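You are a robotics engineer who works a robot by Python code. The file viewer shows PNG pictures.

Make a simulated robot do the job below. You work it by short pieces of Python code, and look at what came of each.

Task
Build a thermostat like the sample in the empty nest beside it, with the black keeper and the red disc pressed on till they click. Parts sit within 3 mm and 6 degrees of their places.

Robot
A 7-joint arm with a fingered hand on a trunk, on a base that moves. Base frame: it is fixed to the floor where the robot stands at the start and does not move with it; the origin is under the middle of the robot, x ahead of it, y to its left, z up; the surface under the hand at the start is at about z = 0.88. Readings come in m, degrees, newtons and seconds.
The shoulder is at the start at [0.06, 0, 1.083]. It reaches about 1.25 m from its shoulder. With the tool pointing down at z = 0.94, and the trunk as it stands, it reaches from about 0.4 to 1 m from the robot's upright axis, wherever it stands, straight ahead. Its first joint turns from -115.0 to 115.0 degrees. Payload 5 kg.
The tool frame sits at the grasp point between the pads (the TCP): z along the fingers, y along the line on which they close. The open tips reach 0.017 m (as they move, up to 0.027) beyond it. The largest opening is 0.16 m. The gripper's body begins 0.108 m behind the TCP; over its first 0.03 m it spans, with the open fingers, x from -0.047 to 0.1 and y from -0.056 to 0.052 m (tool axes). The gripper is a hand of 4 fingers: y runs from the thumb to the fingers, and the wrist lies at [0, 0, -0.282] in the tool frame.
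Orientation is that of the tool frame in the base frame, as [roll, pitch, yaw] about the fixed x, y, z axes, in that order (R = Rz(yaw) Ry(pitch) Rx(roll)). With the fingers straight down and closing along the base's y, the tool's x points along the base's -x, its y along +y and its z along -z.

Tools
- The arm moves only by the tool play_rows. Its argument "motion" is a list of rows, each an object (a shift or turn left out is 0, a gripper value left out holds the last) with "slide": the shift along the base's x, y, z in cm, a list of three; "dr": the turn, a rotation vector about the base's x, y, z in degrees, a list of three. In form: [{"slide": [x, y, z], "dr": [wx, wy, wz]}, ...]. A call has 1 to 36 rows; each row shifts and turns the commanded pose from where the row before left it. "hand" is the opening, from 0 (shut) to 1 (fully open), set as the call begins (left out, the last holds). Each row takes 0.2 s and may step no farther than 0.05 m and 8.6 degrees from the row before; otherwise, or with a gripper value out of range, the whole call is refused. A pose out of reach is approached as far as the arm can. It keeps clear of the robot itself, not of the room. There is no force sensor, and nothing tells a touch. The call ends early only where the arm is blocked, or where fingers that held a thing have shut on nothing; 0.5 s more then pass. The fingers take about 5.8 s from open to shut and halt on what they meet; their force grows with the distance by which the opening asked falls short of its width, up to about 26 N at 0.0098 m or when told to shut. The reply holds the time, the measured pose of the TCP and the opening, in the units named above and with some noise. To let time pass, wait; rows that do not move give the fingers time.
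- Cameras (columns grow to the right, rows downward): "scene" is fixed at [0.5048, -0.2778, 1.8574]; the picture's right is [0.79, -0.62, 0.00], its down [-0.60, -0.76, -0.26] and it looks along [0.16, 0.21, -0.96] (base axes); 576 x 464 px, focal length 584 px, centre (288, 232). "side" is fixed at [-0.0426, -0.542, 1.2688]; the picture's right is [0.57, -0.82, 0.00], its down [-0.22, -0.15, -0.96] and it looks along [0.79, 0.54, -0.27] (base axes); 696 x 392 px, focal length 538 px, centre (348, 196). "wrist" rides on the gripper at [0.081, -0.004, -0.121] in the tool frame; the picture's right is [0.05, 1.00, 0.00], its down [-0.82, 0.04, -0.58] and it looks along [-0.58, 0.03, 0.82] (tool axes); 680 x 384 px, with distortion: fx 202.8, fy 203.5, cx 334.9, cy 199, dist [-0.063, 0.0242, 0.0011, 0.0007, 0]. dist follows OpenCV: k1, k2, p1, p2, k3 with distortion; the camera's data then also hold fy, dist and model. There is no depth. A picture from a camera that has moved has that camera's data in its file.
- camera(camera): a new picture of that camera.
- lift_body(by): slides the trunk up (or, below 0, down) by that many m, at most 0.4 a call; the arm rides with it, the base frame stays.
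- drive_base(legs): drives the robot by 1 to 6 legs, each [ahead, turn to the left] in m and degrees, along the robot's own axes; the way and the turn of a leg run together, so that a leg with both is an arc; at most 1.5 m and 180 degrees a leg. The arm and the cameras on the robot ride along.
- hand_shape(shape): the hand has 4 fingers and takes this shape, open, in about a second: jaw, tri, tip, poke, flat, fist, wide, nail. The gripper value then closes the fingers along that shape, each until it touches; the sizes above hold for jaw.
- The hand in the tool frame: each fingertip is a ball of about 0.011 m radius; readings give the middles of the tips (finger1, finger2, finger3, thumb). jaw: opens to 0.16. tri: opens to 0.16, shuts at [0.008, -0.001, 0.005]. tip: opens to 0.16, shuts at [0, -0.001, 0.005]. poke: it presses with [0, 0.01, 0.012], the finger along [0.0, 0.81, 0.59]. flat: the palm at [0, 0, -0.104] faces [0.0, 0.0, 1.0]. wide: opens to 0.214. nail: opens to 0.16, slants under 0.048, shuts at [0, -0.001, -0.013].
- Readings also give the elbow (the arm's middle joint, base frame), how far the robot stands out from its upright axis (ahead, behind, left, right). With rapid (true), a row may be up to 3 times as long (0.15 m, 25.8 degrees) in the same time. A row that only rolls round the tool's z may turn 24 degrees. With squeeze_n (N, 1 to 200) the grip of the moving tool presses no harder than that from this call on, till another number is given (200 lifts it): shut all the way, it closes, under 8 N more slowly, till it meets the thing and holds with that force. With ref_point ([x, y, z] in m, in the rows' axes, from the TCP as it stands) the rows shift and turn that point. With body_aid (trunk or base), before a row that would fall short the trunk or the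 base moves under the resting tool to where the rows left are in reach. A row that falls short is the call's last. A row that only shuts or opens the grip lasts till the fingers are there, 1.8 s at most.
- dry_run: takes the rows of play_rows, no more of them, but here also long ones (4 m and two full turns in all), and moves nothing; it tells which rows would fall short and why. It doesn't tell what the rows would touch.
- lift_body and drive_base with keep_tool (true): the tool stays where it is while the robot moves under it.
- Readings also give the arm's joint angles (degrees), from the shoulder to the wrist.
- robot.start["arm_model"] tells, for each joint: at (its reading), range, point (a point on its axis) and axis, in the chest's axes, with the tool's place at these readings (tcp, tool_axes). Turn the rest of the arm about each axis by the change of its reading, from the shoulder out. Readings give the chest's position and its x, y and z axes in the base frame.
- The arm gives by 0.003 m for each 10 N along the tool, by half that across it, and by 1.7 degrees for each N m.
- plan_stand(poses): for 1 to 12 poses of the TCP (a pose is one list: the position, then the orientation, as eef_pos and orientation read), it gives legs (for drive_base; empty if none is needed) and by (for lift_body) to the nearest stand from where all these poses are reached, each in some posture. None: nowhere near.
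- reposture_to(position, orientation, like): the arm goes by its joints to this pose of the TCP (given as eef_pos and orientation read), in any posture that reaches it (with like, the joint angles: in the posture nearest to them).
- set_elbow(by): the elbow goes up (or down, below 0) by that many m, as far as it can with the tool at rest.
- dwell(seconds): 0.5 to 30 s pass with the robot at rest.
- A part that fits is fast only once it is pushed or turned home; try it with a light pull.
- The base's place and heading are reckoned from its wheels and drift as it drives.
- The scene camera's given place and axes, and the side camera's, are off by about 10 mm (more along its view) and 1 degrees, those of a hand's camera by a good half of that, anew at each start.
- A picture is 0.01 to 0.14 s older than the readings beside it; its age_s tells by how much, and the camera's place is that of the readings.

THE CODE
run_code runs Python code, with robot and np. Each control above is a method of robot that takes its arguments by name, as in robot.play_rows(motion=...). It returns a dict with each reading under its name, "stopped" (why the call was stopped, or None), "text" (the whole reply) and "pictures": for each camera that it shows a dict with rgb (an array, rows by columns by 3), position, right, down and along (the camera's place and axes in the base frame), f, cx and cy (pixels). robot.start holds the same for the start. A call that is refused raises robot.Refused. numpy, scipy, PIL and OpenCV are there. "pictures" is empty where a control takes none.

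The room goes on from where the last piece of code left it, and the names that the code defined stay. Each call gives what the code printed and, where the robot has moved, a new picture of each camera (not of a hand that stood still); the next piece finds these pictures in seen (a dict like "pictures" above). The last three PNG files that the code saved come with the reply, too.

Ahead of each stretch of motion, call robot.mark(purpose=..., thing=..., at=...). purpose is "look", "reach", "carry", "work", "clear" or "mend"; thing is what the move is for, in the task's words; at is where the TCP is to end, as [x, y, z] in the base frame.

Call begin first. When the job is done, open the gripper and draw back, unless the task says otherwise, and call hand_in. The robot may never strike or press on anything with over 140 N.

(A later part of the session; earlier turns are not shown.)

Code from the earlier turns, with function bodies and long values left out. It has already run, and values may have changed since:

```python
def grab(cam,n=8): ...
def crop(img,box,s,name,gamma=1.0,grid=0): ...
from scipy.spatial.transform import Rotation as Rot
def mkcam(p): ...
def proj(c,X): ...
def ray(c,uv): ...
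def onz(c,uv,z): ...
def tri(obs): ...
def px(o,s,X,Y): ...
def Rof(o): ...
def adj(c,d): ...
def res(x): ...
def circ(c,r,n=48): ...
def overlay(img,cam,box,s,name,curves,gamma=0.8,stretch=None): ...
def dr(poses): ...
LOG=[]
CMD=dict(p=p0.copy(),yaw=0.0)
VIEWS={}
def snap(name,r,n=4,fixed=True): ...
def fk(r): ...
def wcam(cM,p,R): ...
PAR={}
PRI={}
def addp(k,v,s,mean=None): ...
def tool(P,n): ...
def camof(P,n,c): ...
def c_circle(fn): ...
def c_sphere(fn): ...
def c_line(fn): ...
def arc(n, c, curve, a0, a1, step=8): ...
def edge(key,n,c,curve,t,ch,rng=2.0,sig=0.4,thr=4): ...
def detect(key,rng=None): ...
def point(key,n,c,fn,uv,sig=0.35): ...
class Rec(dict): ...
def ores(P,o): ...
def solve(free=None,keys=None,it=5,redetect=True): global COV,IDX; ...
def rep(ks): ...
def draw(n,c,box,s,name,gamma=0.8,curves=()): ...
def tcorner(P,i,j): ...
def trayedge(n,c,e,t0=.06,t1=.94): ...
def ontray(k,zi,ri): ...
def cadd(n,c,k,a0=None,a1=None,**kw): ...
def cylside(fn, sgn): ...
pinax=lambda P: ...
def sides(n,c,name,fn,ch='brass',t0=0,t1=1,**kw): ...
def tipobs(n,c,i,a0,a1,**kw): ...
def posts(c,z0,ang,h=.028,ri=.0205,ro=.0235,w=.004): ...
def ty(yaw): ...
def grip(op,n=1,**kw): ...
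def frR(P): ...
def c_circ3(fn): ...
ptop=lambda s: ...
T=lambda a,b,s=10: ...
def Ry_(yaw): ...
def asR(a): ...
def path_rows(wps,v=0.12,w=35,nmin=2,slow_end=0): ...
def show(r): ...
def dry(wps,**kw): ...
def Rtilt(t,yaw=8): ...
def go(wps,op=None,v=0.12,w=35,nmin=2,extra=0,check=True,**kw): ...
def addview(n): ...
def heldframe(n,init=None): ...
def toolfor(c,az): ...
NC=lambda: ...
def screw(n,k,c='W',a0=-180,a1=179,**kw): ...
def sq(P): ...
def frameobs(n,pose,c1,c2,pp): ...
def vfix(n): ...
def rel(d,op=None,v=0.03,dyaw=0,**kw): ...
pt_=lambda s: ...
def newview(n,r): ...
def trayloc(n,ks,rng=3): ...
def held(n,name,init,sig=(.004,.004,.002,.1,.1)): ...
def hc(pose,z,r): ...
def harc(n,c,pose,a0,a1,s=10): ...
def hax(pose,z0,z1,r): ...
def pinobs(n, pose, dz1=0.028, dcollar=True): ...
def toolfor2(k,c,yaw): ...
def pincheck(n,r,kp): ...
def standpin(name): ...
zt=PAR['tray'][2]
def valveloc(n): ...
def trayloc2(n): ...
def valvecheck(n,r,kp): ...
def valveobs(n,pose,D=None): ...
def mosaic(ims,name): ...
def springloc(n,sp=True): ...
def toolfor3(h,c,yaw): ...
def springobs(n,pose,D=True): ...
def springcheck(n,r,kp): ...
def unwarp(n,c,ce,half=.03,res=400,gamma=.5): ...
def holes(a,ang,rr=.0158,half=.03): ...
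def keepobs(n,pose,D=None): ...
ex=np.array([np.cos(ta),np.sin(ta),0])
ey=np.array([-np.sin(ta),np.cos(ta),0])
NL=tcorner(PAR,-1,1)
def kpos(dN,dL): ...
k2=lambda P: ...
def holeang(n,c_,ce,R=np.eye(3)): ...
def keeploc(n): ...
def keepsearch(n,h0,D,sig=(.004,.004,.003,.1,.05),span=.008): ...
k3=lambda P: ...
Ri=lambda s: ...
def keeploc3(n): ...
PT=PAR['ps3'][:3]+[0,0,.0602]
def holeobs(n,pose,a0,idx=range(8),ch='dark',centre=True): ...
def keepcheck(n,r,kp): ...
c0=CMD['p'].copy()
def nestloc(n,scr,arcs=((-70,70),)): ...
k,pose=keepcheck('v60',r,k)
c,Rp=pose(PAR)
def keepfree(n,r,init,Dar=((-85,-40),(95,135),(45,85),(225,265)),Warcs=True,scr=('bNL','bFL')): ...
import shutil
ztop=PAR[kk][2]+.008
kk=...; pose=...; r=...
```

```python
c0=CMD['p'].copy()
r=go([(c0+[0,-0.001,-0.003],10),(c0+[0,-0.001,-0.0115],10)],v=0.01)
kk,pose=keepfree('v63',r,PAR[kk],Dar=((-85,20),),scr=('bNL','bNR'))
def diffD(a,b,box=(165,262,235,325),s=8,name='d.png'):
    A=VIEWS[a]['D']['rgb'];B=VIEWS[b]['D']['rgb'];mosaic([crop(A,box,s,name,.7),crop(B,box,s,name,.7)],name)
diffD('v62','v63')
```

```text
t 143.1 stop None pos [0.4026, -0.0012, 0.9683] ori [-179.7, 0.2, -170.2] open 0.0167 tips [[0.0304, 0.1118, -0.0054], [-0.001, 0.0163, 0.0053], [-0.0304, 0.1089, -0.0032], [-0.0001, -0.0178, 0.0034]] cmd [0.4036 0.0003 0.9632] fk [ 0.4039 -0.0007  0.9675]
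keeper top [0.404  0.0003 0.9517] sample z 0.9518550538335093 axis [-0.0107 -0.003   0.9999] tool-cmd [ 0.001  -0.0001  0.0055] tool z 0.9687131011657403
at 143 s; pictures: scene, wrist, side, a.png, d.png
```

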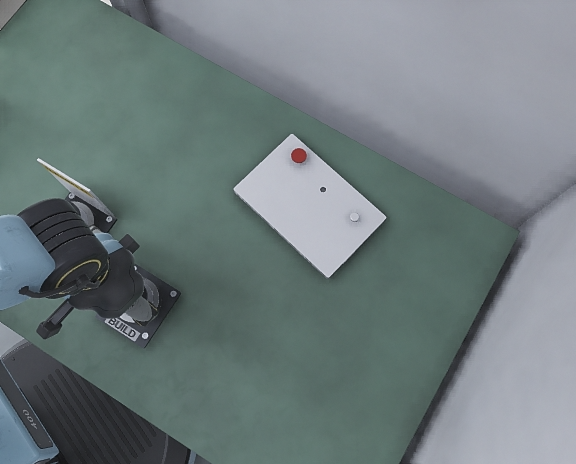

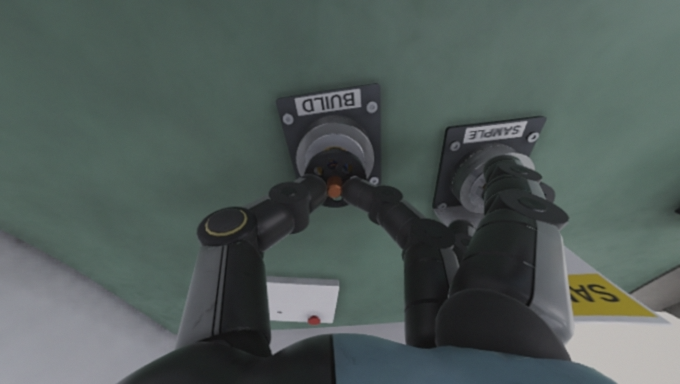

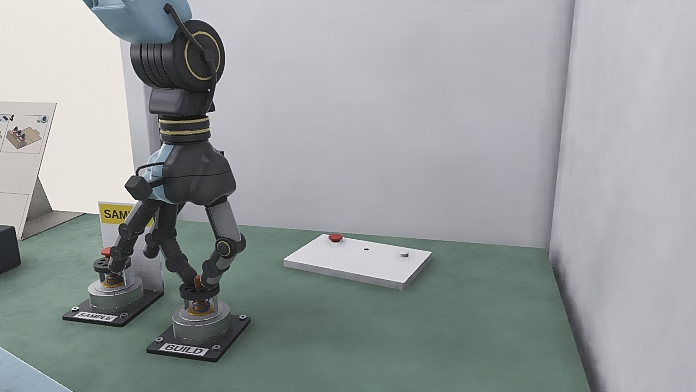

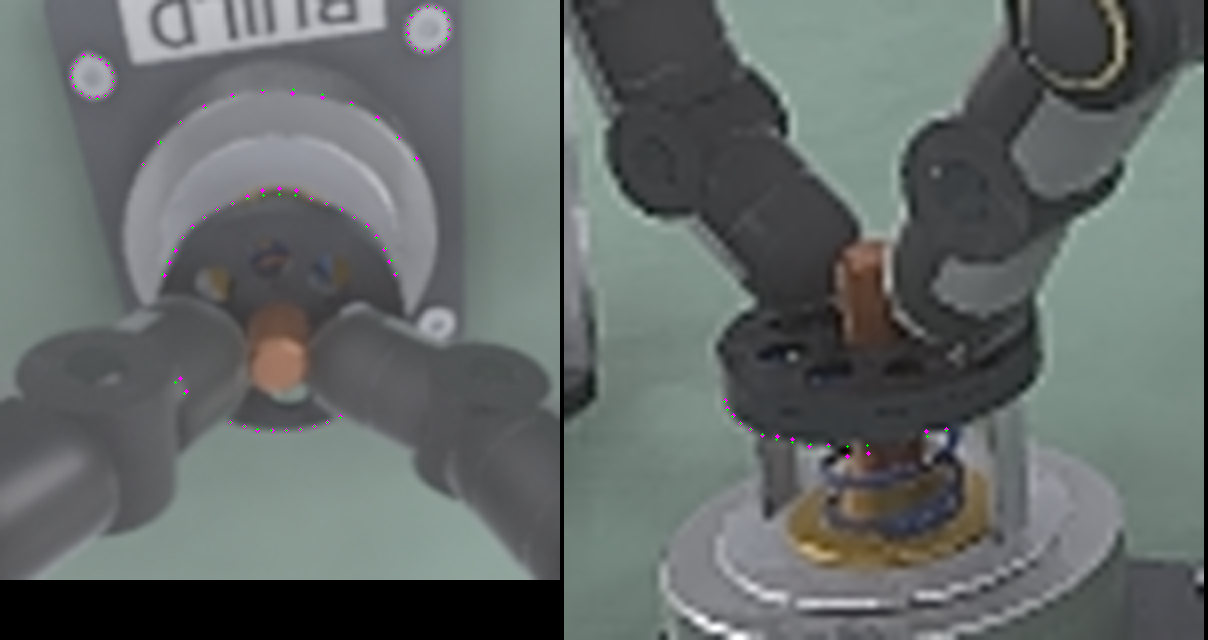

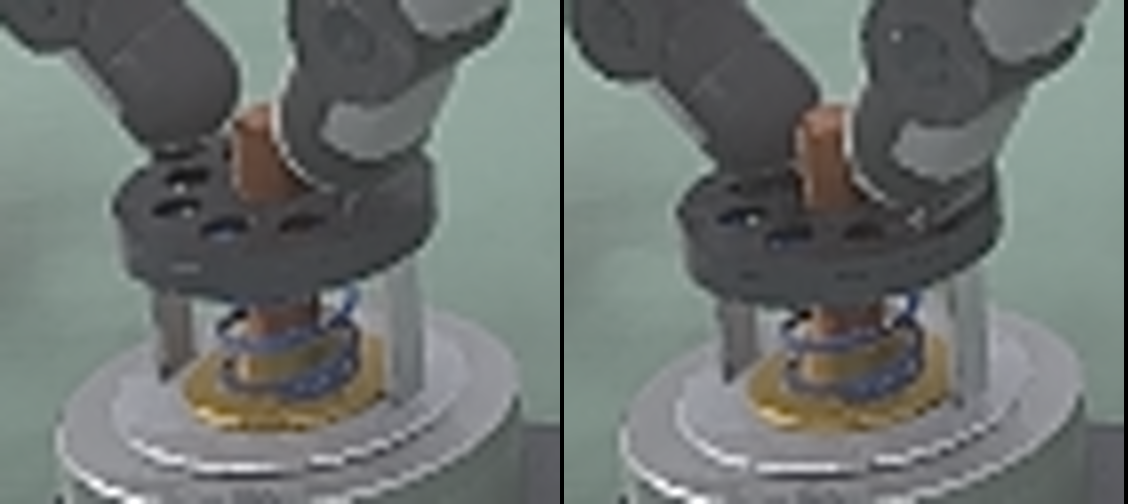

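```python
r=rel([0,0,-2.5],v=0.01)
r=rel([0,0,15],v=0.03)
kk,pose=keepfree('v64',r,PAR[kk],Dar=((-85,20),),scr=('bNL','bNR'))
diffD('v62','v64')
```

```text
t 143.9 stop None pos [0.4026, -0.001, 0.9681] ori [-179.6, 0.4, -170.3] open 0.0171 tips [[0.0301, 0.1071, -0.003], [-0.001, 0.0163, 0.0053], [-0.0303, 0.1076, -0.0031], [0.0003, -0.0174, 0.0018]] cmd [0.4036 0.0003 0.9607] fk [ 0.4043 -0.0011  0.9677]
t 145.5 stop None pos [0.4019, -0.0, 0.9734] ori [180.0, 0.4, -170.3] open 0.0093 tips [[0.0304, 0.1141, -0.0063], [0.0006, 0.015, 0.007], [-0.0304, 0.1139, -0.0063], [-0.0003, -0.0182, 0.0035]] cmd [0.4036 0.0003 0.9757] fk [0.4008 0.0014 0.9741]
keeper top [0.4038 0.0004 0.9516] sample z 0.9518550538335093 axis [-0.0042 -0.0083  1.    ] tool-cmd [-0.0003  0.0012 -0.0017] tool z 0.9740073793716326
at 145 s; pictures: scene, wrist, side, a.png, d.png
```

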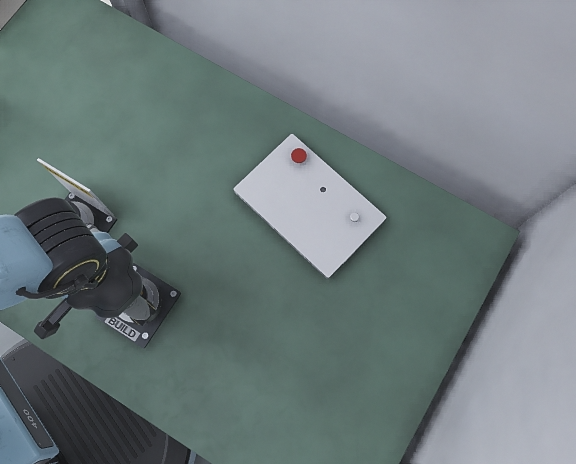

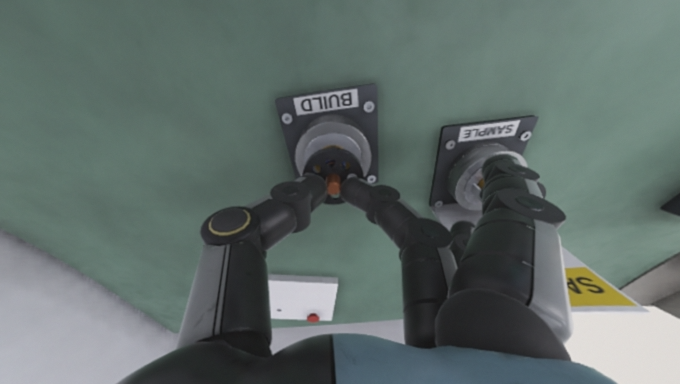

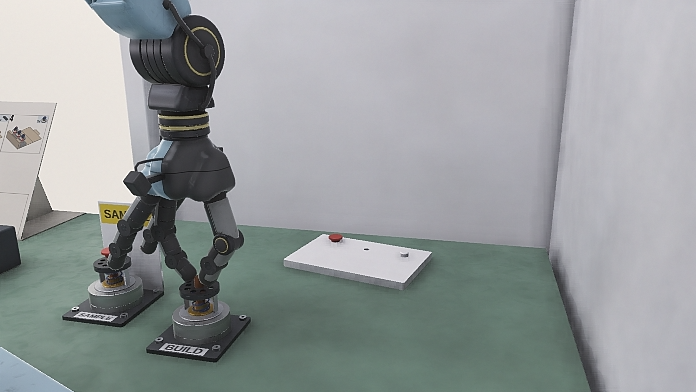

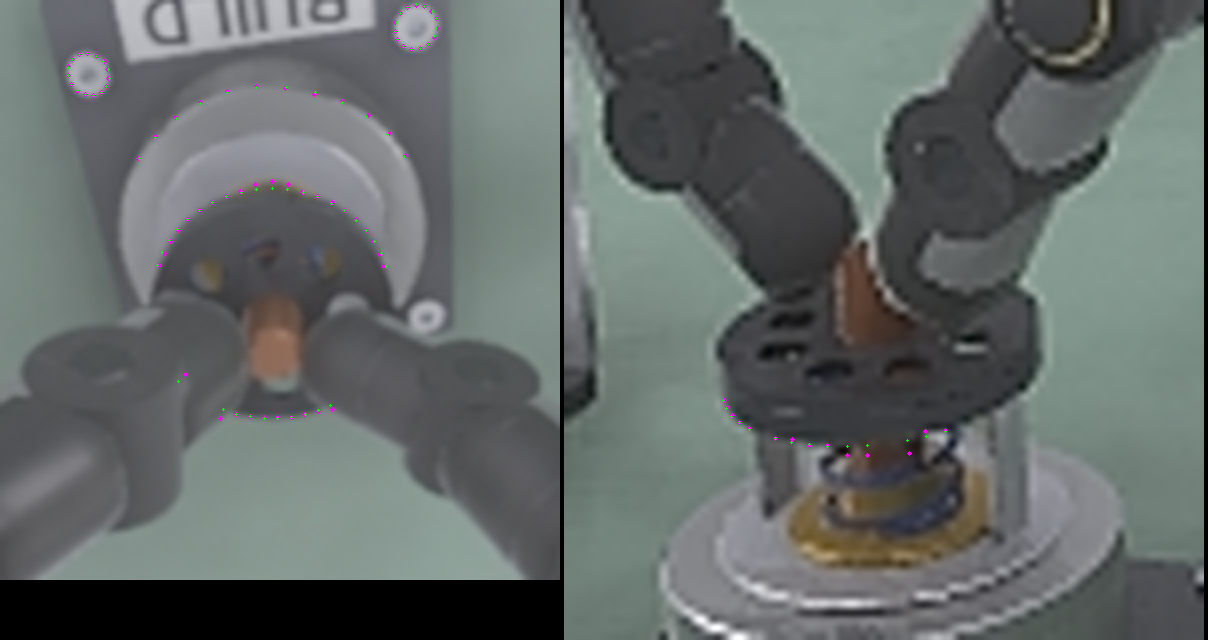

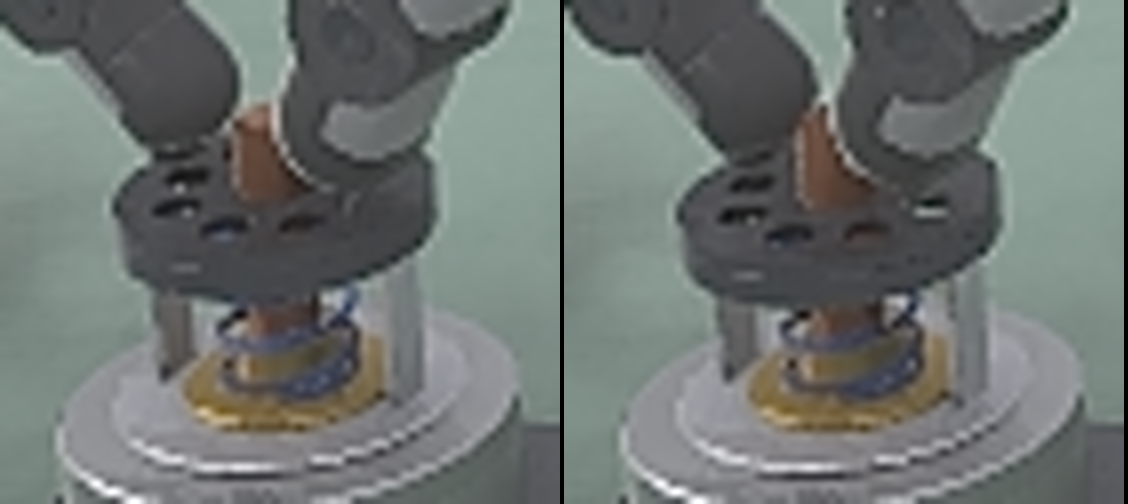

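```python
r=grip(0.061)
pp=np.r_[PT[:2],0.9535]+0.0008*ty(10)
r=go([(pp,10)],v=0.04)
r=grip(0.0,squeeze_n=4)
kk,pose=keepfree('v65',r,PAR[kk],Dar=((-85,0),),scr=('bNL','bNR'))
r=rel([0,0,3.5],v=0.008)
kk,pose=keepfree('v66',r,PAR[kk],Dar=((-85,0),),scr=('bNL','bNR'))
diffD('v65','v66',box=(165,262,235,335))
```

```text
t 146.5 stop None pos [0.4019, -0.0, 0.973] ori [180.0, 0.4, -170.3] open 0.0603 tips [[0.0299, 0.1237, -0.015], [-0.0001, 0.0411, 0.0066], [-0.0295, 0.1254, -0.0147], [0.0004, -0.0424, 0.0044]] cmd [0.4036 0.0003 0.9757] fk [0.4013 0.0014 0.9741]
t 148.0 stop None pos [0.4034, 0.0039, 0.9523] ori [180.0, 0.4, -170.3] open 0.0606 tips [[0.0307, 0.1249, -0.014], [-0.0001, 0.0411, 0.0066], [-0.0295, 0.1254, -0.0147], [0.0004, -0.0424, 0.0044]] cmd [0.4036 0.0011 0.9535] fk [0.4024 0.0031 0.9524]
t 149.3 stop None pos [0.4032, 0.0037, 0.9523] ori [180.0, 0.4, -170.3] open 0.0479 tips [[0.0304, 0.1165, -0.0092], [0.0005, 0.033, 0.007], [-0.0301, 0.1181, -0.0091], [-0.0002, -0.038, 0.0038]] cmd [0.4036 0.0011 0.9535] fk [0.4025 0.0031 0.9531]
keeper top [0.4036 0.001  0.9519] sample z 0.9518550538335093 axis [-0.0135 -0.0073  0.9999] tool-cmd [ 0.0006  0.0016 -0.0008] tool z 0.9526820741878952
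t 150.4 stop None pos [0.4039, 0.0001, 0.9543] ori [179.9, 0.4, -170.3] open 0.0472 tips [[0.0304, 0.1058, -0.0005], [0.0005, 0.033, 0.007], [-0.0293, 0.1049, -0.0004], [-0.0002, -0.038, 0.0038]] cmd [0.4036 0.0011 0.957 ] fk [0.4018 0.0018 0.9547]
keeper top [0.4025 0.0001 0.9532] sample z 0.9518550538335093 axis [-0.0168 -0.0001  0.9999] tool-cmd [-0.0003  0.0003 -0.0026] tool z 0.9543806978787845
at 150 s; pictures: scene, wrist, side, a.png, d.png
```

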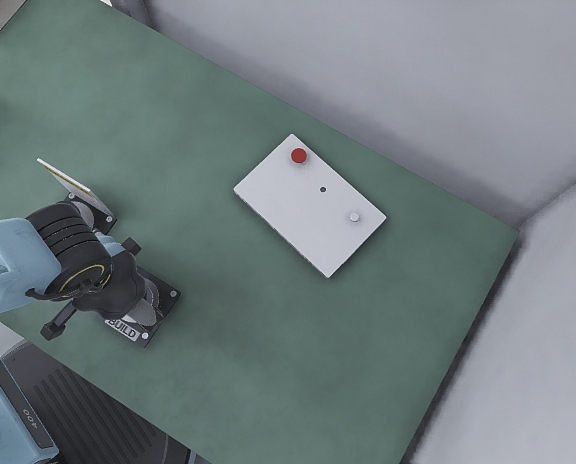

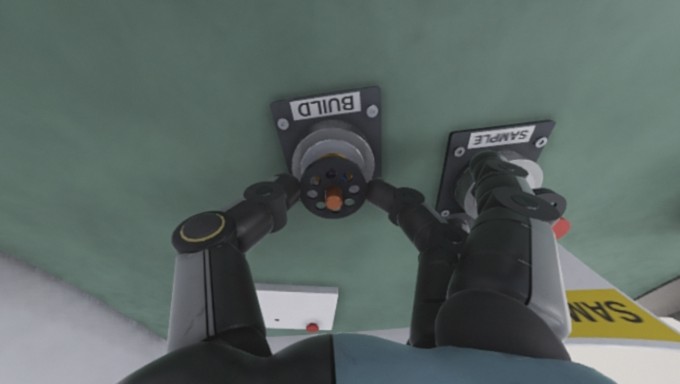

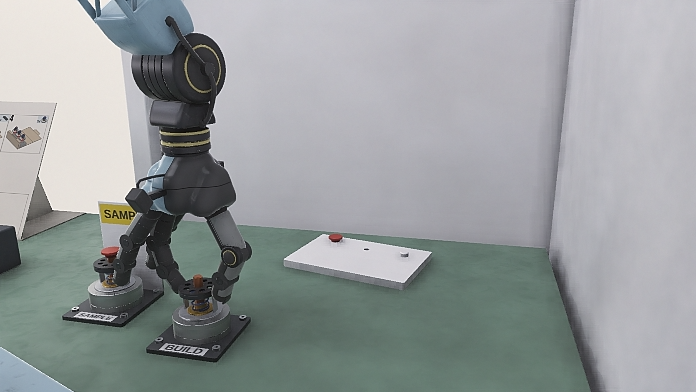

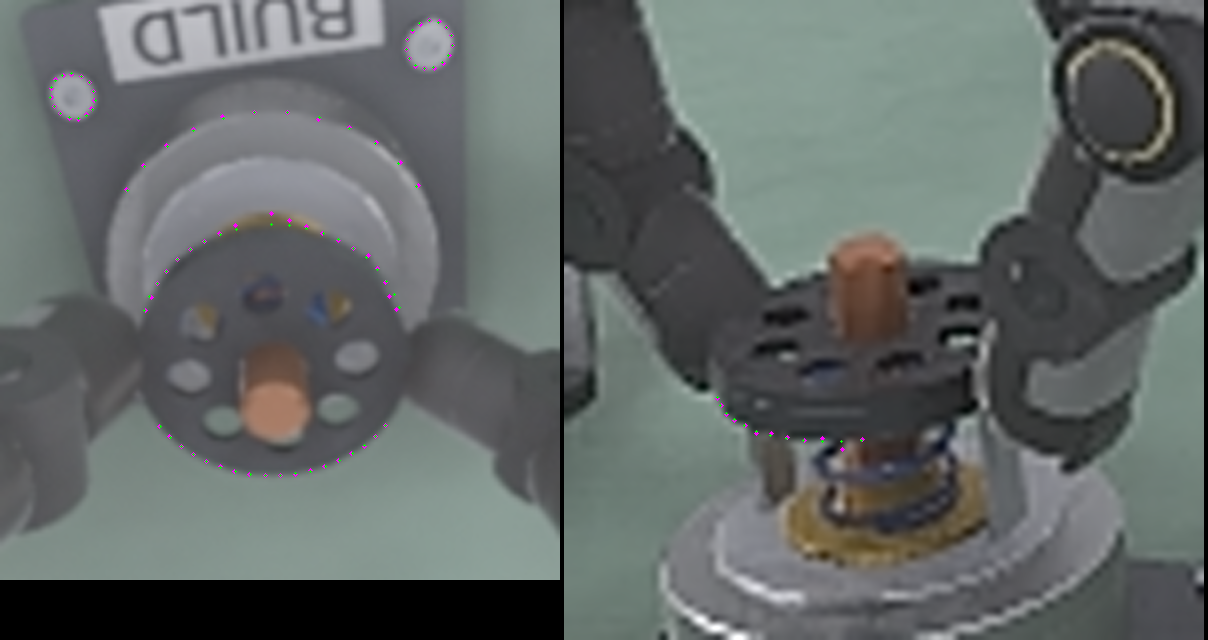

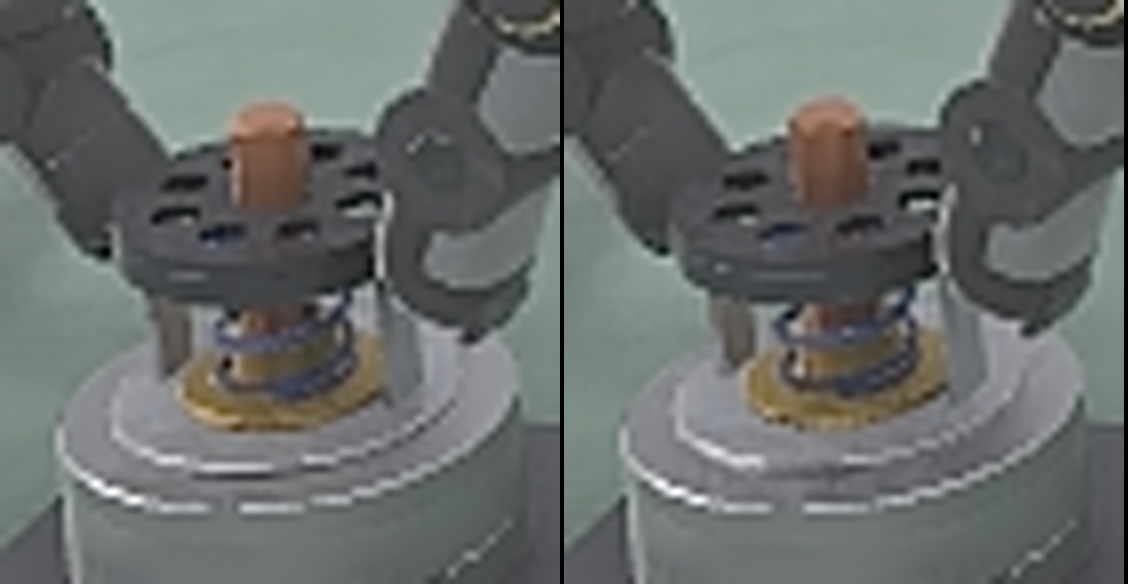

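```python
for n in('v61','v65','v66'):
    nm='pt_'+n;addp(nm,PT,.003);cu=c_circle(lambda P,nm=nm:(*P[nm],.0055))
    edge(n+'ptW',n,'W',cu,arc(n,'W',cu,80,280),'brass',rng=3)
    if n!='v61': edge(n+'ptD',n,'D',cu,arc(n,'D',cu,90,270),'red',rng=2)
    else: PRI[nm][1][:2]=.0002
    solve([nm],it=6);print(n,PAR[nm],'above keeper',PAR[nm][2]-PAR['kf_'+n][2]-.008)
mosaic([crop(VIEWS[n]['W']['rgb'],(285,115,385,225),6,'a.png',.7) for n in('v65','v66')],'a.png')
```

```text
v61 [0.4038 0.0003 0.9662] above keeper 0.01306264654012513
v65 [0.4038 0.0013 0.9658] above keeper 0.013881083039400395
v66 [0.4022 0.0003 0.9672] above keeper 0.01405427181097297
at 150 s; pictures: a.png
```

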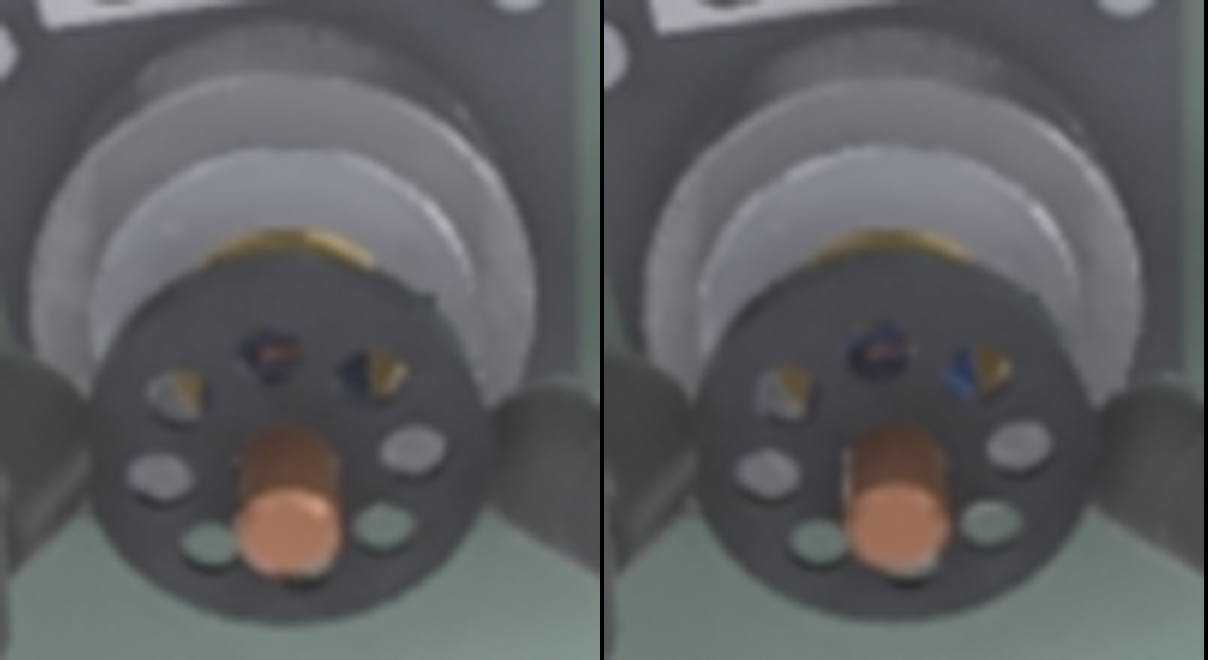

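```python
r=rel([0.7,-0.4,-3.2],v=0.008)
robot.mark(purpose='clear',thing='black keeper',at=[0.404,0.0,1.0])
r=grip(0.060)
kk,pose=keepfree('v67',r,PAR[kk],Dar=((-85,0),),scr=('bNL','bNR'))
print(holeang('v67','W',PAR[kk][:3]+[0,0,.008]))
cS=camof(PAR,'v0','S');cD=camof(PAR,'v0','D')
def vline(obs):
    A=[];b=[]
    for c,uv in obs:
        d=ray(c,uv)[:2];nn=np.array([-d[1],d[0]])/np.linalg.norm(d);A.append(nn);b.append(nn@c['C'][:2])
    return np.linalg.lstsq(np.array(A),np.array(b),rcond=None)[0]
print('wall corner',vline([(cS,(560,194)),(cD,(562,120))]),'table corner',onz(cS,(520,230),.881),onz(cD,(548,247),.881))
mosaic([crop(VIEWS['v52']['D']['rgb'],(322,226,350,250),20,'b.png',.8),crop(VIEWS['v13']['W']['rgb'],(640,180,680,220),12,'b.png',.8)],'b.png')
```

```text
t 151.3 stop None pos [0.4039, 0.0012, 0.9523] ori [179.9, 0.4, -170.3] open 0.0469 tips [[0.0304, 0.1058, -0.0005], [-0.0003, 0.033, 0.0067], [-0.0293, 0.1049, -0.0004], [-0.0004, -0.0376, 0.0038]] cmd [0.4043 0.0007 0.9538] fk [0.4025 0.0016 0.9532]
t 152.8 stop None pos [0.4038, 0.0013, 0.9526] ori [180.0, 0.4, -170.3] open 0.0598 tips [[0.0306, 0.1237, -0.0139], [0.0002, 0.04, 0.0073], [-0.0302, 0.123, -0.0147], [-0.0009, -0.0434, 0.0036]] cmd [0.4043 0.0007 0.9538] fk [0.4022 0.0021 0.9536]
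keeper top [0.4034 0.     0.9517] sample z 0.9518550538335093 axis [-0.0107 -0.0034  0.9999] tool-cmd [-0.0005  0.0005 -0.0006] tool z 0.953172208219742
21.5
wall corner [ 1.0606 -0.2974] table corner [ 0.9985 -0.3032  0.881 ] [ 1.0038 -0.3082  0.881 ]
at 153 s; pictures: scene, wrist, side, a.png, b.png
```

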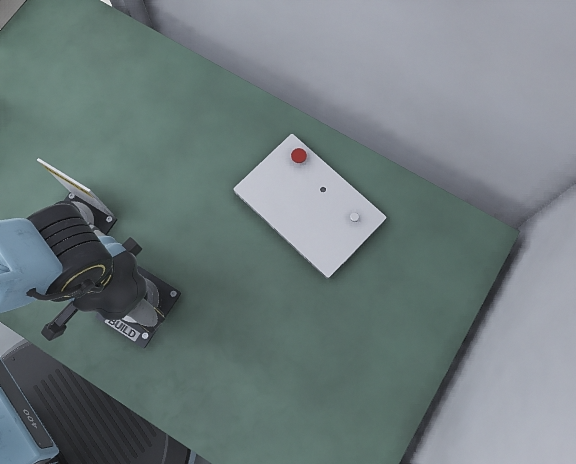

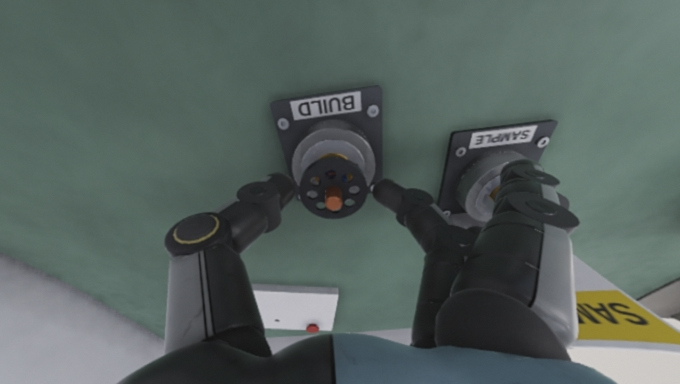

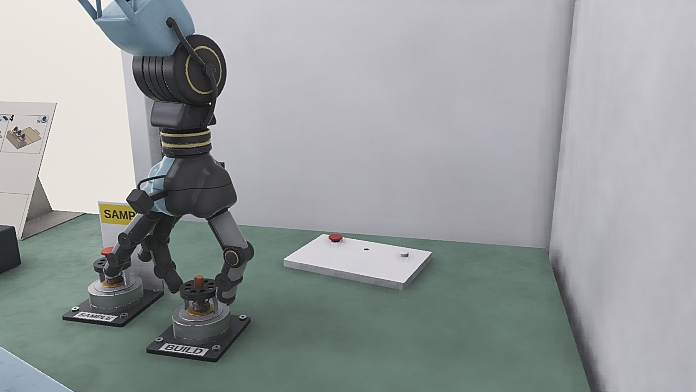

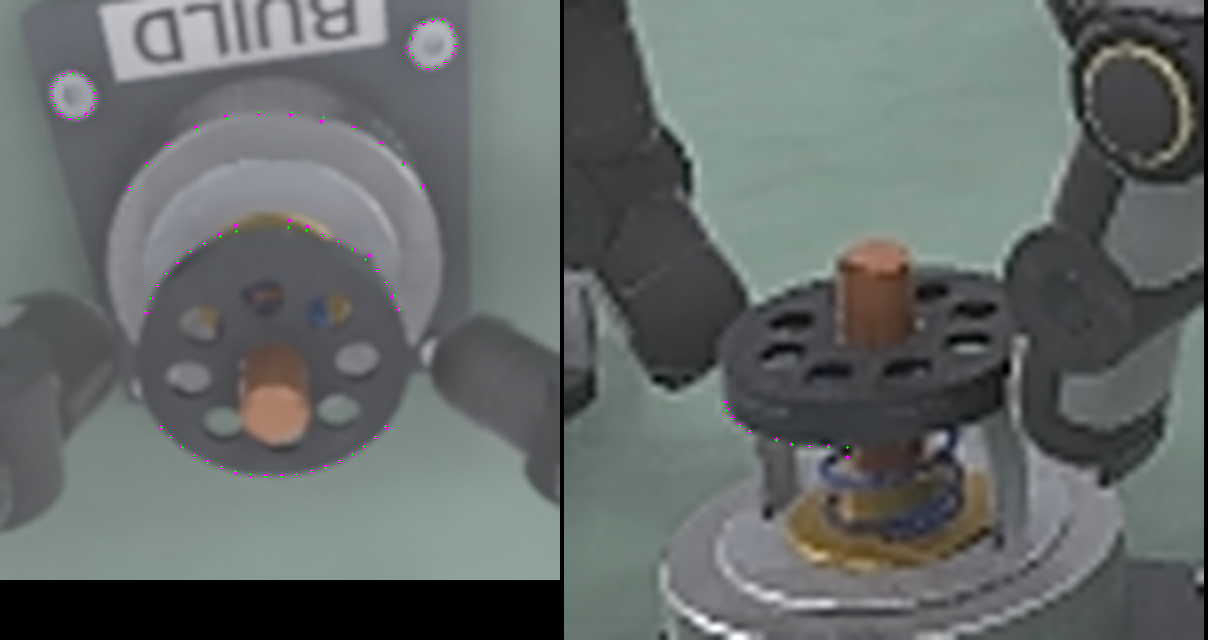

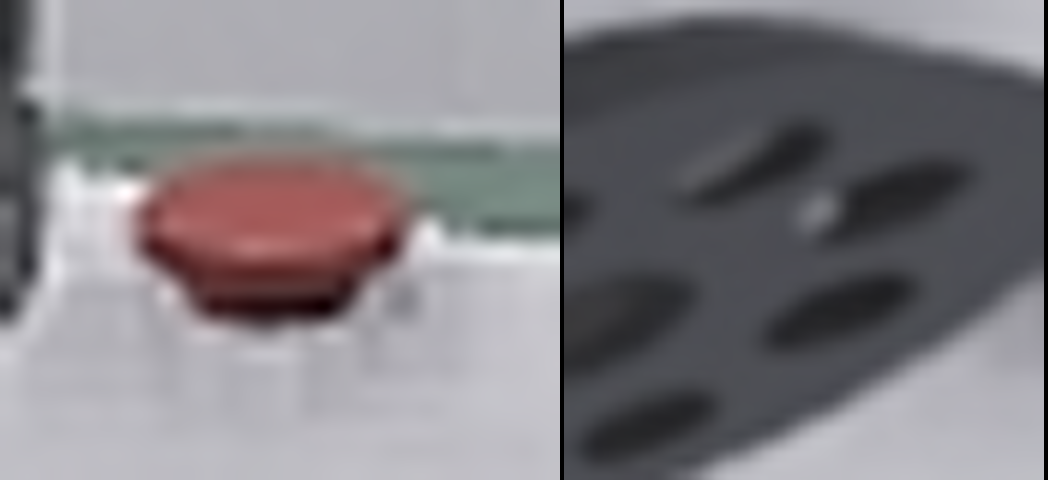

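```python
print(CMD['p'], PAR['red'], NL, ex, ey, zt)
print([k for k in PAR.keys() if not k.startswith('v') and not k.startswith('t_')][:200])
from PIL import Image
for c in ['scene','side','wrist']:
    r=robot.camera(camera=c)
    im=Image.fromarray(r['pictures'][c]['rgb']); im.resize((im.width*2,im.height*2),Image.LANCZOS).save(c+'.png')
```

```text
[0.4043 0.0007 0.9538] [0.7757 0.0394] [0.6466 0.0645 0.8933] [0.9911 0.1334 0.    ] [-0.1334  0.9911  0.    ] 0.8932713246857997
['S', 'D', 'W', 'pose_v0', 'pose_v1', 'pose_v2', 'tray', 'frame', 'keep', 'pin', 'red', 'spring', 'frame_d', 'keep_d', 'pin_d', 'red_d', 'nest', 'tipr', 'zs', 'bFR', 'bNL', 'bNR', 'sNL', 'sNR', 'sFR', 'bFL', 'sred', 'signR', 'pose_v3', 'pose_v4', 'pose_v5', 'fr2', 'post', 'pose_v6', 'pose_v7', 'pose_v8', 'hf_v8', 'pose_v9', 'hf_v9', 'pose_v10', 'hf_v10', 'scr', 'pose_v11', 'hf_v11', 'pose_v12', 'hf_v12', 'pose_v13', 'fs', 'pose_v14', 'pose_v15', 'pose_v16', 'pose_v17', 'hp_v17', 'pose_v18', 'hp_v18', 'boss', 'sk', 'sr', 'pose_v19', 'hp_v19', 'pose_v20', 'hp_v20', 'pose_v21', 'ps', 'hub', 'pose_v22', 'pose_v23', 'pose_v24', 'hv_v24', 'pose_v25', 'hv_v25', 'pose_v26', 'hv_v26', 'pose_v27', 'hv_v27', 'pose_v28', 'hv_v28', 'pose_v29', 'hv_v29', 'pose_v30', 'hv_v30', 'pose_v31', 'spring_d', 'pose_v32', 'ps2', 'pose_v33', 'pose_v34', 'hs_v34', 'pose_v35', 'hs_v35', 'pose_v36', 'hs_v36', 'pose_v37', 'hs_v37', 'pose_v38', 'hs_v38', 'pose_v39', 'pose_v40', 'ps3', 'pose_v41', 'pose_v42', 'hk_v42', 'pose_v43', 'hk_v43', 'pose_v44', 'hk_v44', 'pose_v45', 'hk_v45', 'pose_v46', 'k2', 'pose_v47', 'pose_v48', 'hk_v48', 'pose_v49', 'hk_v49', 'pose_v50', 'hk_v50', 'pose_v51', 'hk_v51', 'pose_v52', 'k3', 'pose_v53', 'pose_v54', 'pose_v55', 'hk_v55', 'pose_v56', 'hk_v56', 'kh', 'pose_v57', 'hk_v57', 'pose_v58', 'hk_v58',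 'pose_v59', 'hk_v59', 'pose_v60', 'hk_v60', 'pose_v61', 'kf_v61', 'pose_v62', 'kf_v62', 'pose_v63', 'kf_v63', 'pose_v64', 'kf_v64', 'pose_v65', 'kf_v65', 'pose_v66', 'kf_v66', 'pt_v61', 'pt_v65', 'pt_v66', 'pose_v67', 'kf_v67']
at 153 s; pictures: scene.png, side.png, wrist.png
```

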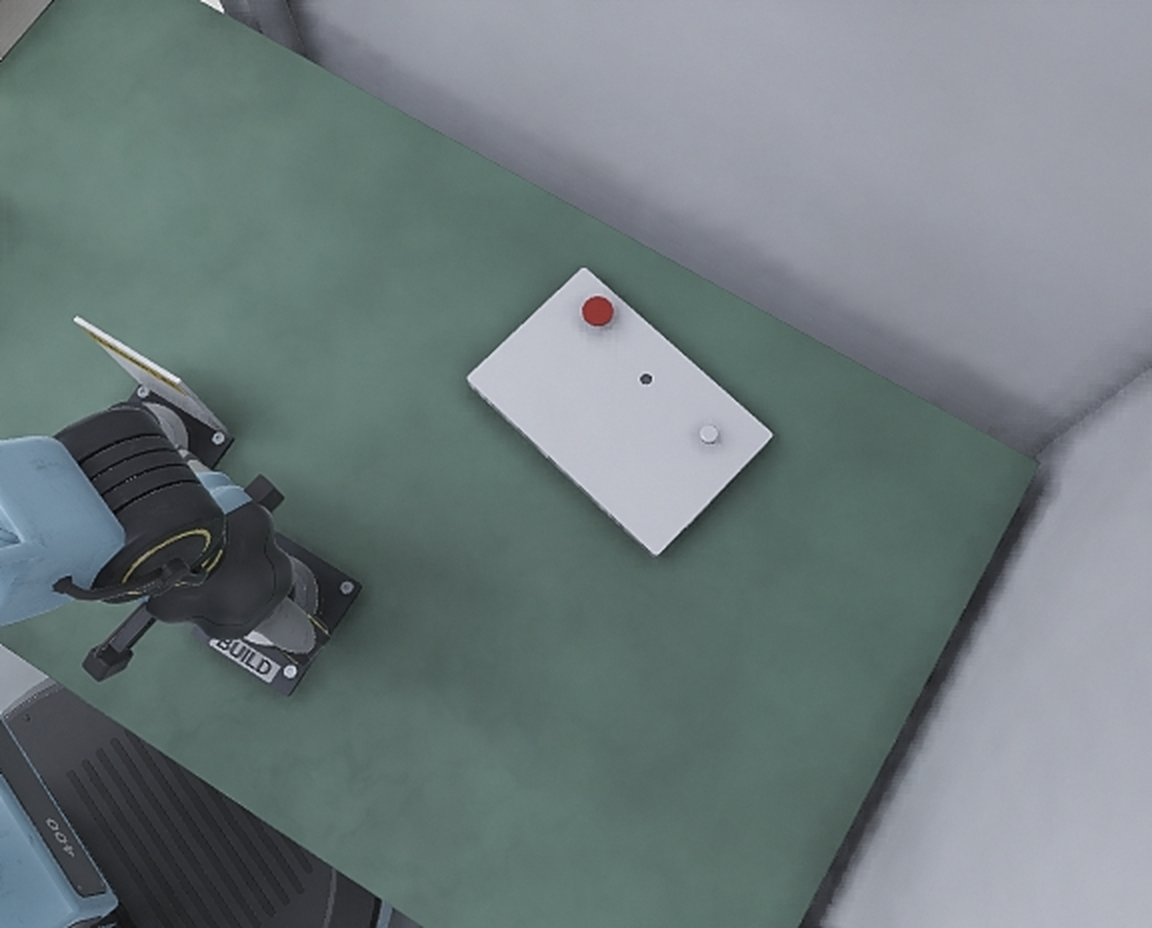

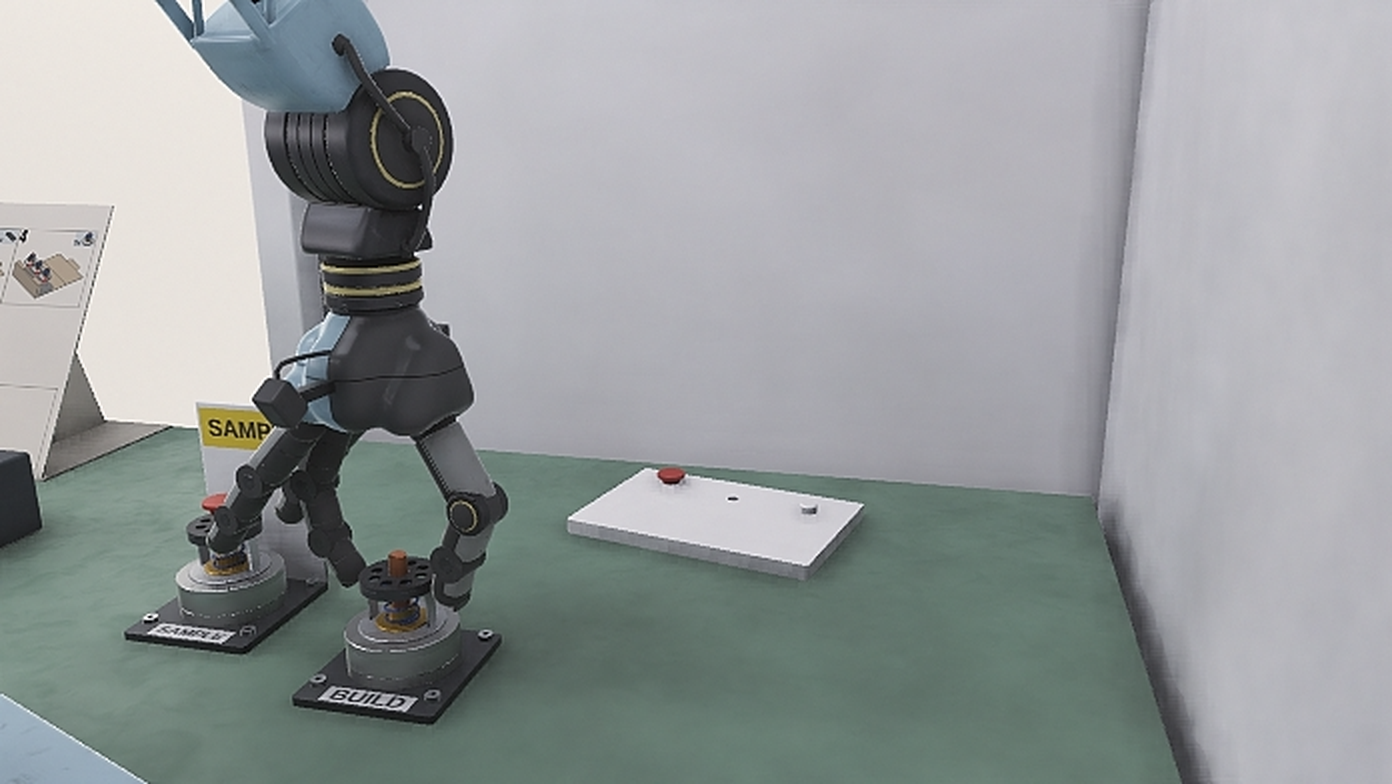

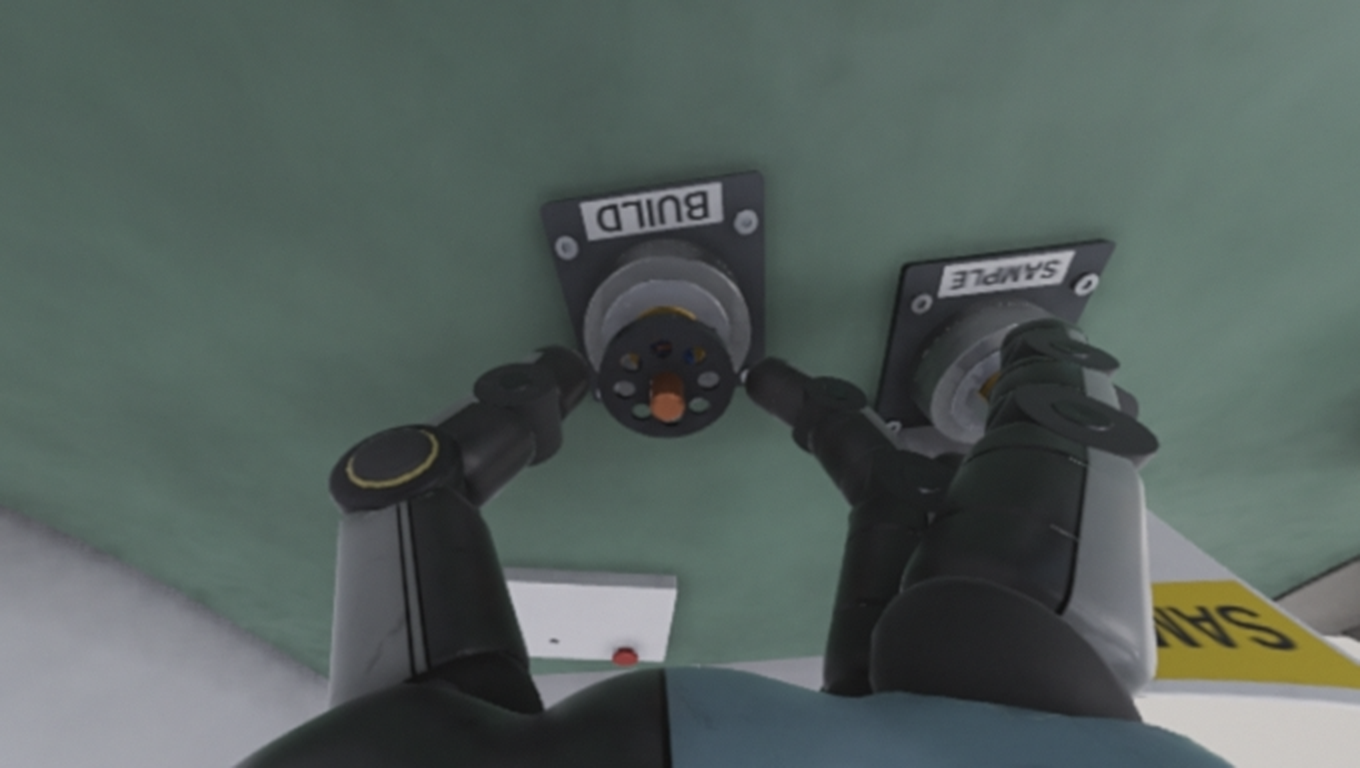

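```python
for n in VIEWS:
    v=VIEWS[n]
    t=v['r']['text'] if 'r' in v else ''
    sh=v['r'].get('hand_shape',v['r'].get('shape')) if 'r' in v else None
    print(n,sh,'nail' in t,np.round(v['p'],3), np.round(v['tips'][[1,3]]*1000,1).ravel() if 'tips' in v else '')
print(LOG[-1]['text'])
crop(VIEWS['v62']['D']['rgb'],(150,230,260,320),9,'a.png',gamma=0.6)
crop(VIEWS['v62']['W']['rgb'],(250,130,420,250),6,'b.png',gamma=0.6)
crop(VIEWS['v46']['W']['rgb'],(230,130,440,250),5,'c.png',gamma=0.6)
```

```text
v0 jaw False [0.624 0.137 1.154] [  0.   89.9   6.6   0.2 -92.5   3.8]
v1 tip False [0.624 0.138 1.144] [  0.   89.9   6.6   1.7 -93.1   4.5]
v2 tip False [ 0.716 -0.06   1.008] [  0.4  41.9   6.3   0.1 -44.8   5.1]
v3 tip False [ 0.72  -0.057  0.94 ] [ -0.8  39.4   6.1  -0.3 -42.4   3.7]
v4 tip False [ 0.718 -0.058  0.939] [  0.   30.3   6.   -0.2 -32.9   4.1]
v5 tip False [ 0.617 -0.049  0.989] [  0.2  28.    5.9   0.2 -30.1   4.1]
v6 tip False [ 0.621 -0.09   0.957] [ -0.2  45.7   5.8  -0.4 -48.3   3.7]
v7 tip False [ 0.652 -0.092  0.911] [ -0.2  45.7   5.8  -0.4 -48.3   3.7]
v8 tip False [ 0.648 -0.091  0.911] [  0.2  37.2   6.8  -0.5 -39.2   4.4]
v9 tip False [ 0.585 -0.084  0.911] [  0.2  37.2   6.8  -0.5 -39.2   4.4]
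v10 tip False [0.403 0.002 0.947] [  0.2  37.2   6.8  -0.5 -39.2   4.4]
v11 tip False [ 0.403 -0.001  0.938] [  0.2  37.2   6.8  -0.5 -39.2   4.4]
v12 tip False [0.403 0.001 0.932] [  0.2  37.2   6.8  -0.5 -39.2   4.4]
v13 tip False [0.402 0.    0.931] [ -0.3  44.3   6.3  -0.3 -45.2   4.6]
v14 tip False [ 0.771 -0.035  0.979] [  0.3  21.7   7.3   0.2 -25.    4.5]
v15 tip False [ 0.77  -0.034  0.95 ] [  0.3  21.7   7.3   0.2 -25.    4.5]
v16 tip False [ 0.77  -0.034  0.95 ] [  0.   13.6   5.5   0.  -15.8   4.3]
v17 tip False [ 0.773 -0.035  0.979] [ -0.3  15.    7.    0.  -15.8   4.3]
v18 tip False [ 0.402 -0.001  0.99 ] [ -0.3  15.    7.    0.  -15.8   4.3]
v19 tip False [ 0.402 -0.001  0.968] [ -0.1  13.9   6.8   0.  -15.8   4.3]
v20 tip False [ 0.403 -0.     0.962] [ -0.1  13.9   6.8   0.  -15.8   4.3]
v21 tip False [ 0.403 -0.     0.962] [  0.3  25.4   5.8   0.4 -25.1   4.1]
v22 tip False [ 0.734 -0.122  0.924] [  0.3  25.4   5.8   0.4 -25.1   4.1]
v23 tip False [ 0.734 -0.119  0.912] [  0.3  25.4   5.8   0.1 -26.8   3.6]
v24 tip False [ 0.734 -0.119  0.913] [ -0.1  17.    7.3   0.  -20.2   4.1]
v25 tip False [ 0.733 -0.12   0.917] [ -0.1  17.    7.3   0.  -20.2   4.1]
v26 tip False [ 0.55  -0.057  0.924] [ -0.1  17.    7.3   0.  -19.2   3.7]
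v27 tip False [0.406 0.001 0.992] [ -0.1  17.    7.3   0.  -19.2   3.7]
v28 tip False [ 0.403 -0.     0.987] [ -0.1  17.    7.3   0.  -19.2   3.7]
v29 tip False [0.402 0.    0.979] [ -0.1  17.    7.3   0.  -19.2   3.7]
v30 tip False [0.404 0.003 0.939] [  0.1  14.6   5.    0.8 -17.6   3.8]
v31 tip False [0.404 0.001 0.937] [ -0.4  28.8   6.2  -1.1 -31.4   4.2]
v32 tip False [ 0.782 -0.108  0.935] [ -0.4  28.8   6.2  -1.1 -31.4   4.2]
v33 tip False [ 0.782 -0.107  0.917] [ -0.4  28.8   6.2  -1.1 -31.4   4.2]
v34 tip False [ 0.782 -0.108  0.917] [ -0.2  18.2   5.7  -0.5 -22.6   3.4]
v35 tip False [ 0.782 -0.108  0.931] [  0.3  19.    7.3  -0.5 -22.6   3.4]
v36 tip False [ 0.404 -0.001  0.994] [  0.3  19.    7.3  -0.5 -22.6   3.4]
v37 tip False [ 0.404 -0.     0.954] [  0.3  19.    7.3  -0.5 -22.6   3.4]
v38 tip False [ 0.405 -0.001  0.943] [  0.3  19.    7.3  -0.5 -22.6   3.4]
v39 tip False [ 0.405 -0.     0.943] [  0.3  30.1   6.3  -0.1 -32.7   4.3]
v40 tip False [0.721 0.022 0.92 ] [ -0.4  42.1   6.1  -0.6 -43.9   4. ]
v41 tip False [0.722 0.025 0.912] [ -0.4  42.1   6.1  -0.6 -43.9   4. ]
v42 tip False [0.72  0.024 0.912] [ -0.2  33.7   5.8   0.4 -36.2   3.9]
v43 tip False [0.722 0.024 0.914] [  0.1  30.2   4.7  -0.7 -32.6   3.1]
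v44 tip False [0.692 0.029 0.913] [ -0.9  31.7   6.1   0.7 -32.    4. ]
v45 tip False [0.672 0.016 0.914] [  0.3  31.    6.3   0.7 -32.    4. ]
v46 tip False [0.67  0.015 0.912] [  0.   43.3   6.3   0.  -43.3   4.1]
v47 tip False [0.675 0.008 0.905] [  0.3  41.6   5.6   0.  -43.3   4.1]
v48 tip False [0.674 0.009 0.906] [ -0.5  38.1   5.6  -0.5 -33.2   4.7]
v49 tip False [0.675 0.008 0.913] [  0.   33.    5.6   0.  -32.1   3.5]
v50 tip False [ 0.637 -0.004  0.911] [ -1.   39.7   5.5   0.4 -30.3   4.4]
v51 tip False [ 0.632 -0.004  0.911] [  0.5  36.9   5.8   0.4 -30.3   4.4]
v52 tip False [ 0.631 -0.006  0.918] [ -0.8  34.7   6.4   0.8 -38.4   3.5]
v53 tip False [ 0.636 -0.002  0.903] [ -0.3  41.5   7.4   0.2 -43.4   4. ]
v54 tip False [ 0.637 -0.003  0.899] [ -0.3  41.5   7.4  -0.3 -45.5   3.5]
v55 tip False [ 0.638 -0.004  0.899] [  0.8  33.3   6.1   0.  -38.1   3.3]
v56 tip False [ 0.635 -0.002  0.908] [ -0.2  33.6   5.7   0.  -38.1   3.3]
v57 tip False [0.406 0.002 0.982] [ -0.2  33.6   5.7   0.  -38.1   3.3]
v58 tip False [0.404 0.001 0.972] [ -0.2  33.6   5.7   0.  -38.1   3.3]
v59 tip False [ 0.406 -0.001  0.963] [  0.1  33.4   5.5   0.  -38.1   3.3]
v60 tip False [ 0.406 -0.     0.957] [  0.1  33.4   5.5   0.  -38.1   3.3]
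v61 tip False [0.406 0.002 0.954] [  0.2  39.6   5.8  -0.3 -43.7   3.7]
v62 tip False [0.404 0.002 0.974] [  0.1  16.8   5.7  -0.1 -19.3   5. ]
v63 tip False [ 0.403 -0.001  0.968] [ -1.   16.3   5.3  -0.1 -17.8   3.4]
v64 tip False [ 0.402 -0.     0.973] [  0.6  15.    7.   -0.3 -18.2   3.5]
v65 tip False [0.403 0.004 0.952] [  0.5  33.    7.   -0.2 -38.    3.8]
v66 tip False [0.404 0.    0.954] [  0.5  33.    7.   -0.2 -38.    3.8]
v67 tip False [0.404 0.001 0.953] [  0.2  40.    7.3  -0.9 -43.4   3.6]
time: 152.8
eef_pos: [0.4038, 0.0013, 0.9526]
orientation: [180.0, 0.4, -170.3]
opening: 0.0598
shape: tip
fingertips: [[0.0306, 0.1237, -0.0139], [0.0002, 0.04, 0.0073], [-0.0302, 0.123, -0.0147], [-0.0009, -0.0434, 0.0036]]
joint angles: [-17.5, -2.1, -17.2, 144.2, -0.7, 37.5, -99.0]
elbow: [0.0875, -0.0043, 1.5747]
joints allow a turn about the tool's z of: [270.0, -70.0]
trunk travel left (down, up): [-0.427, 0.563]
robot x, y, heading: [-0.0015, -0.0006, -0.1]
stands out: [0.457, 0.31, 0.35, 0.35]
chest position: [-0.0016, 0.0011, 1.0725]
chest axes: [[1.0, 0.0, 0.0], [0.0, 1.0, -0.0001], [0.0, 0.0001, 1.0]]
at 153 s; pictures: a.png, b.png, c.png
```

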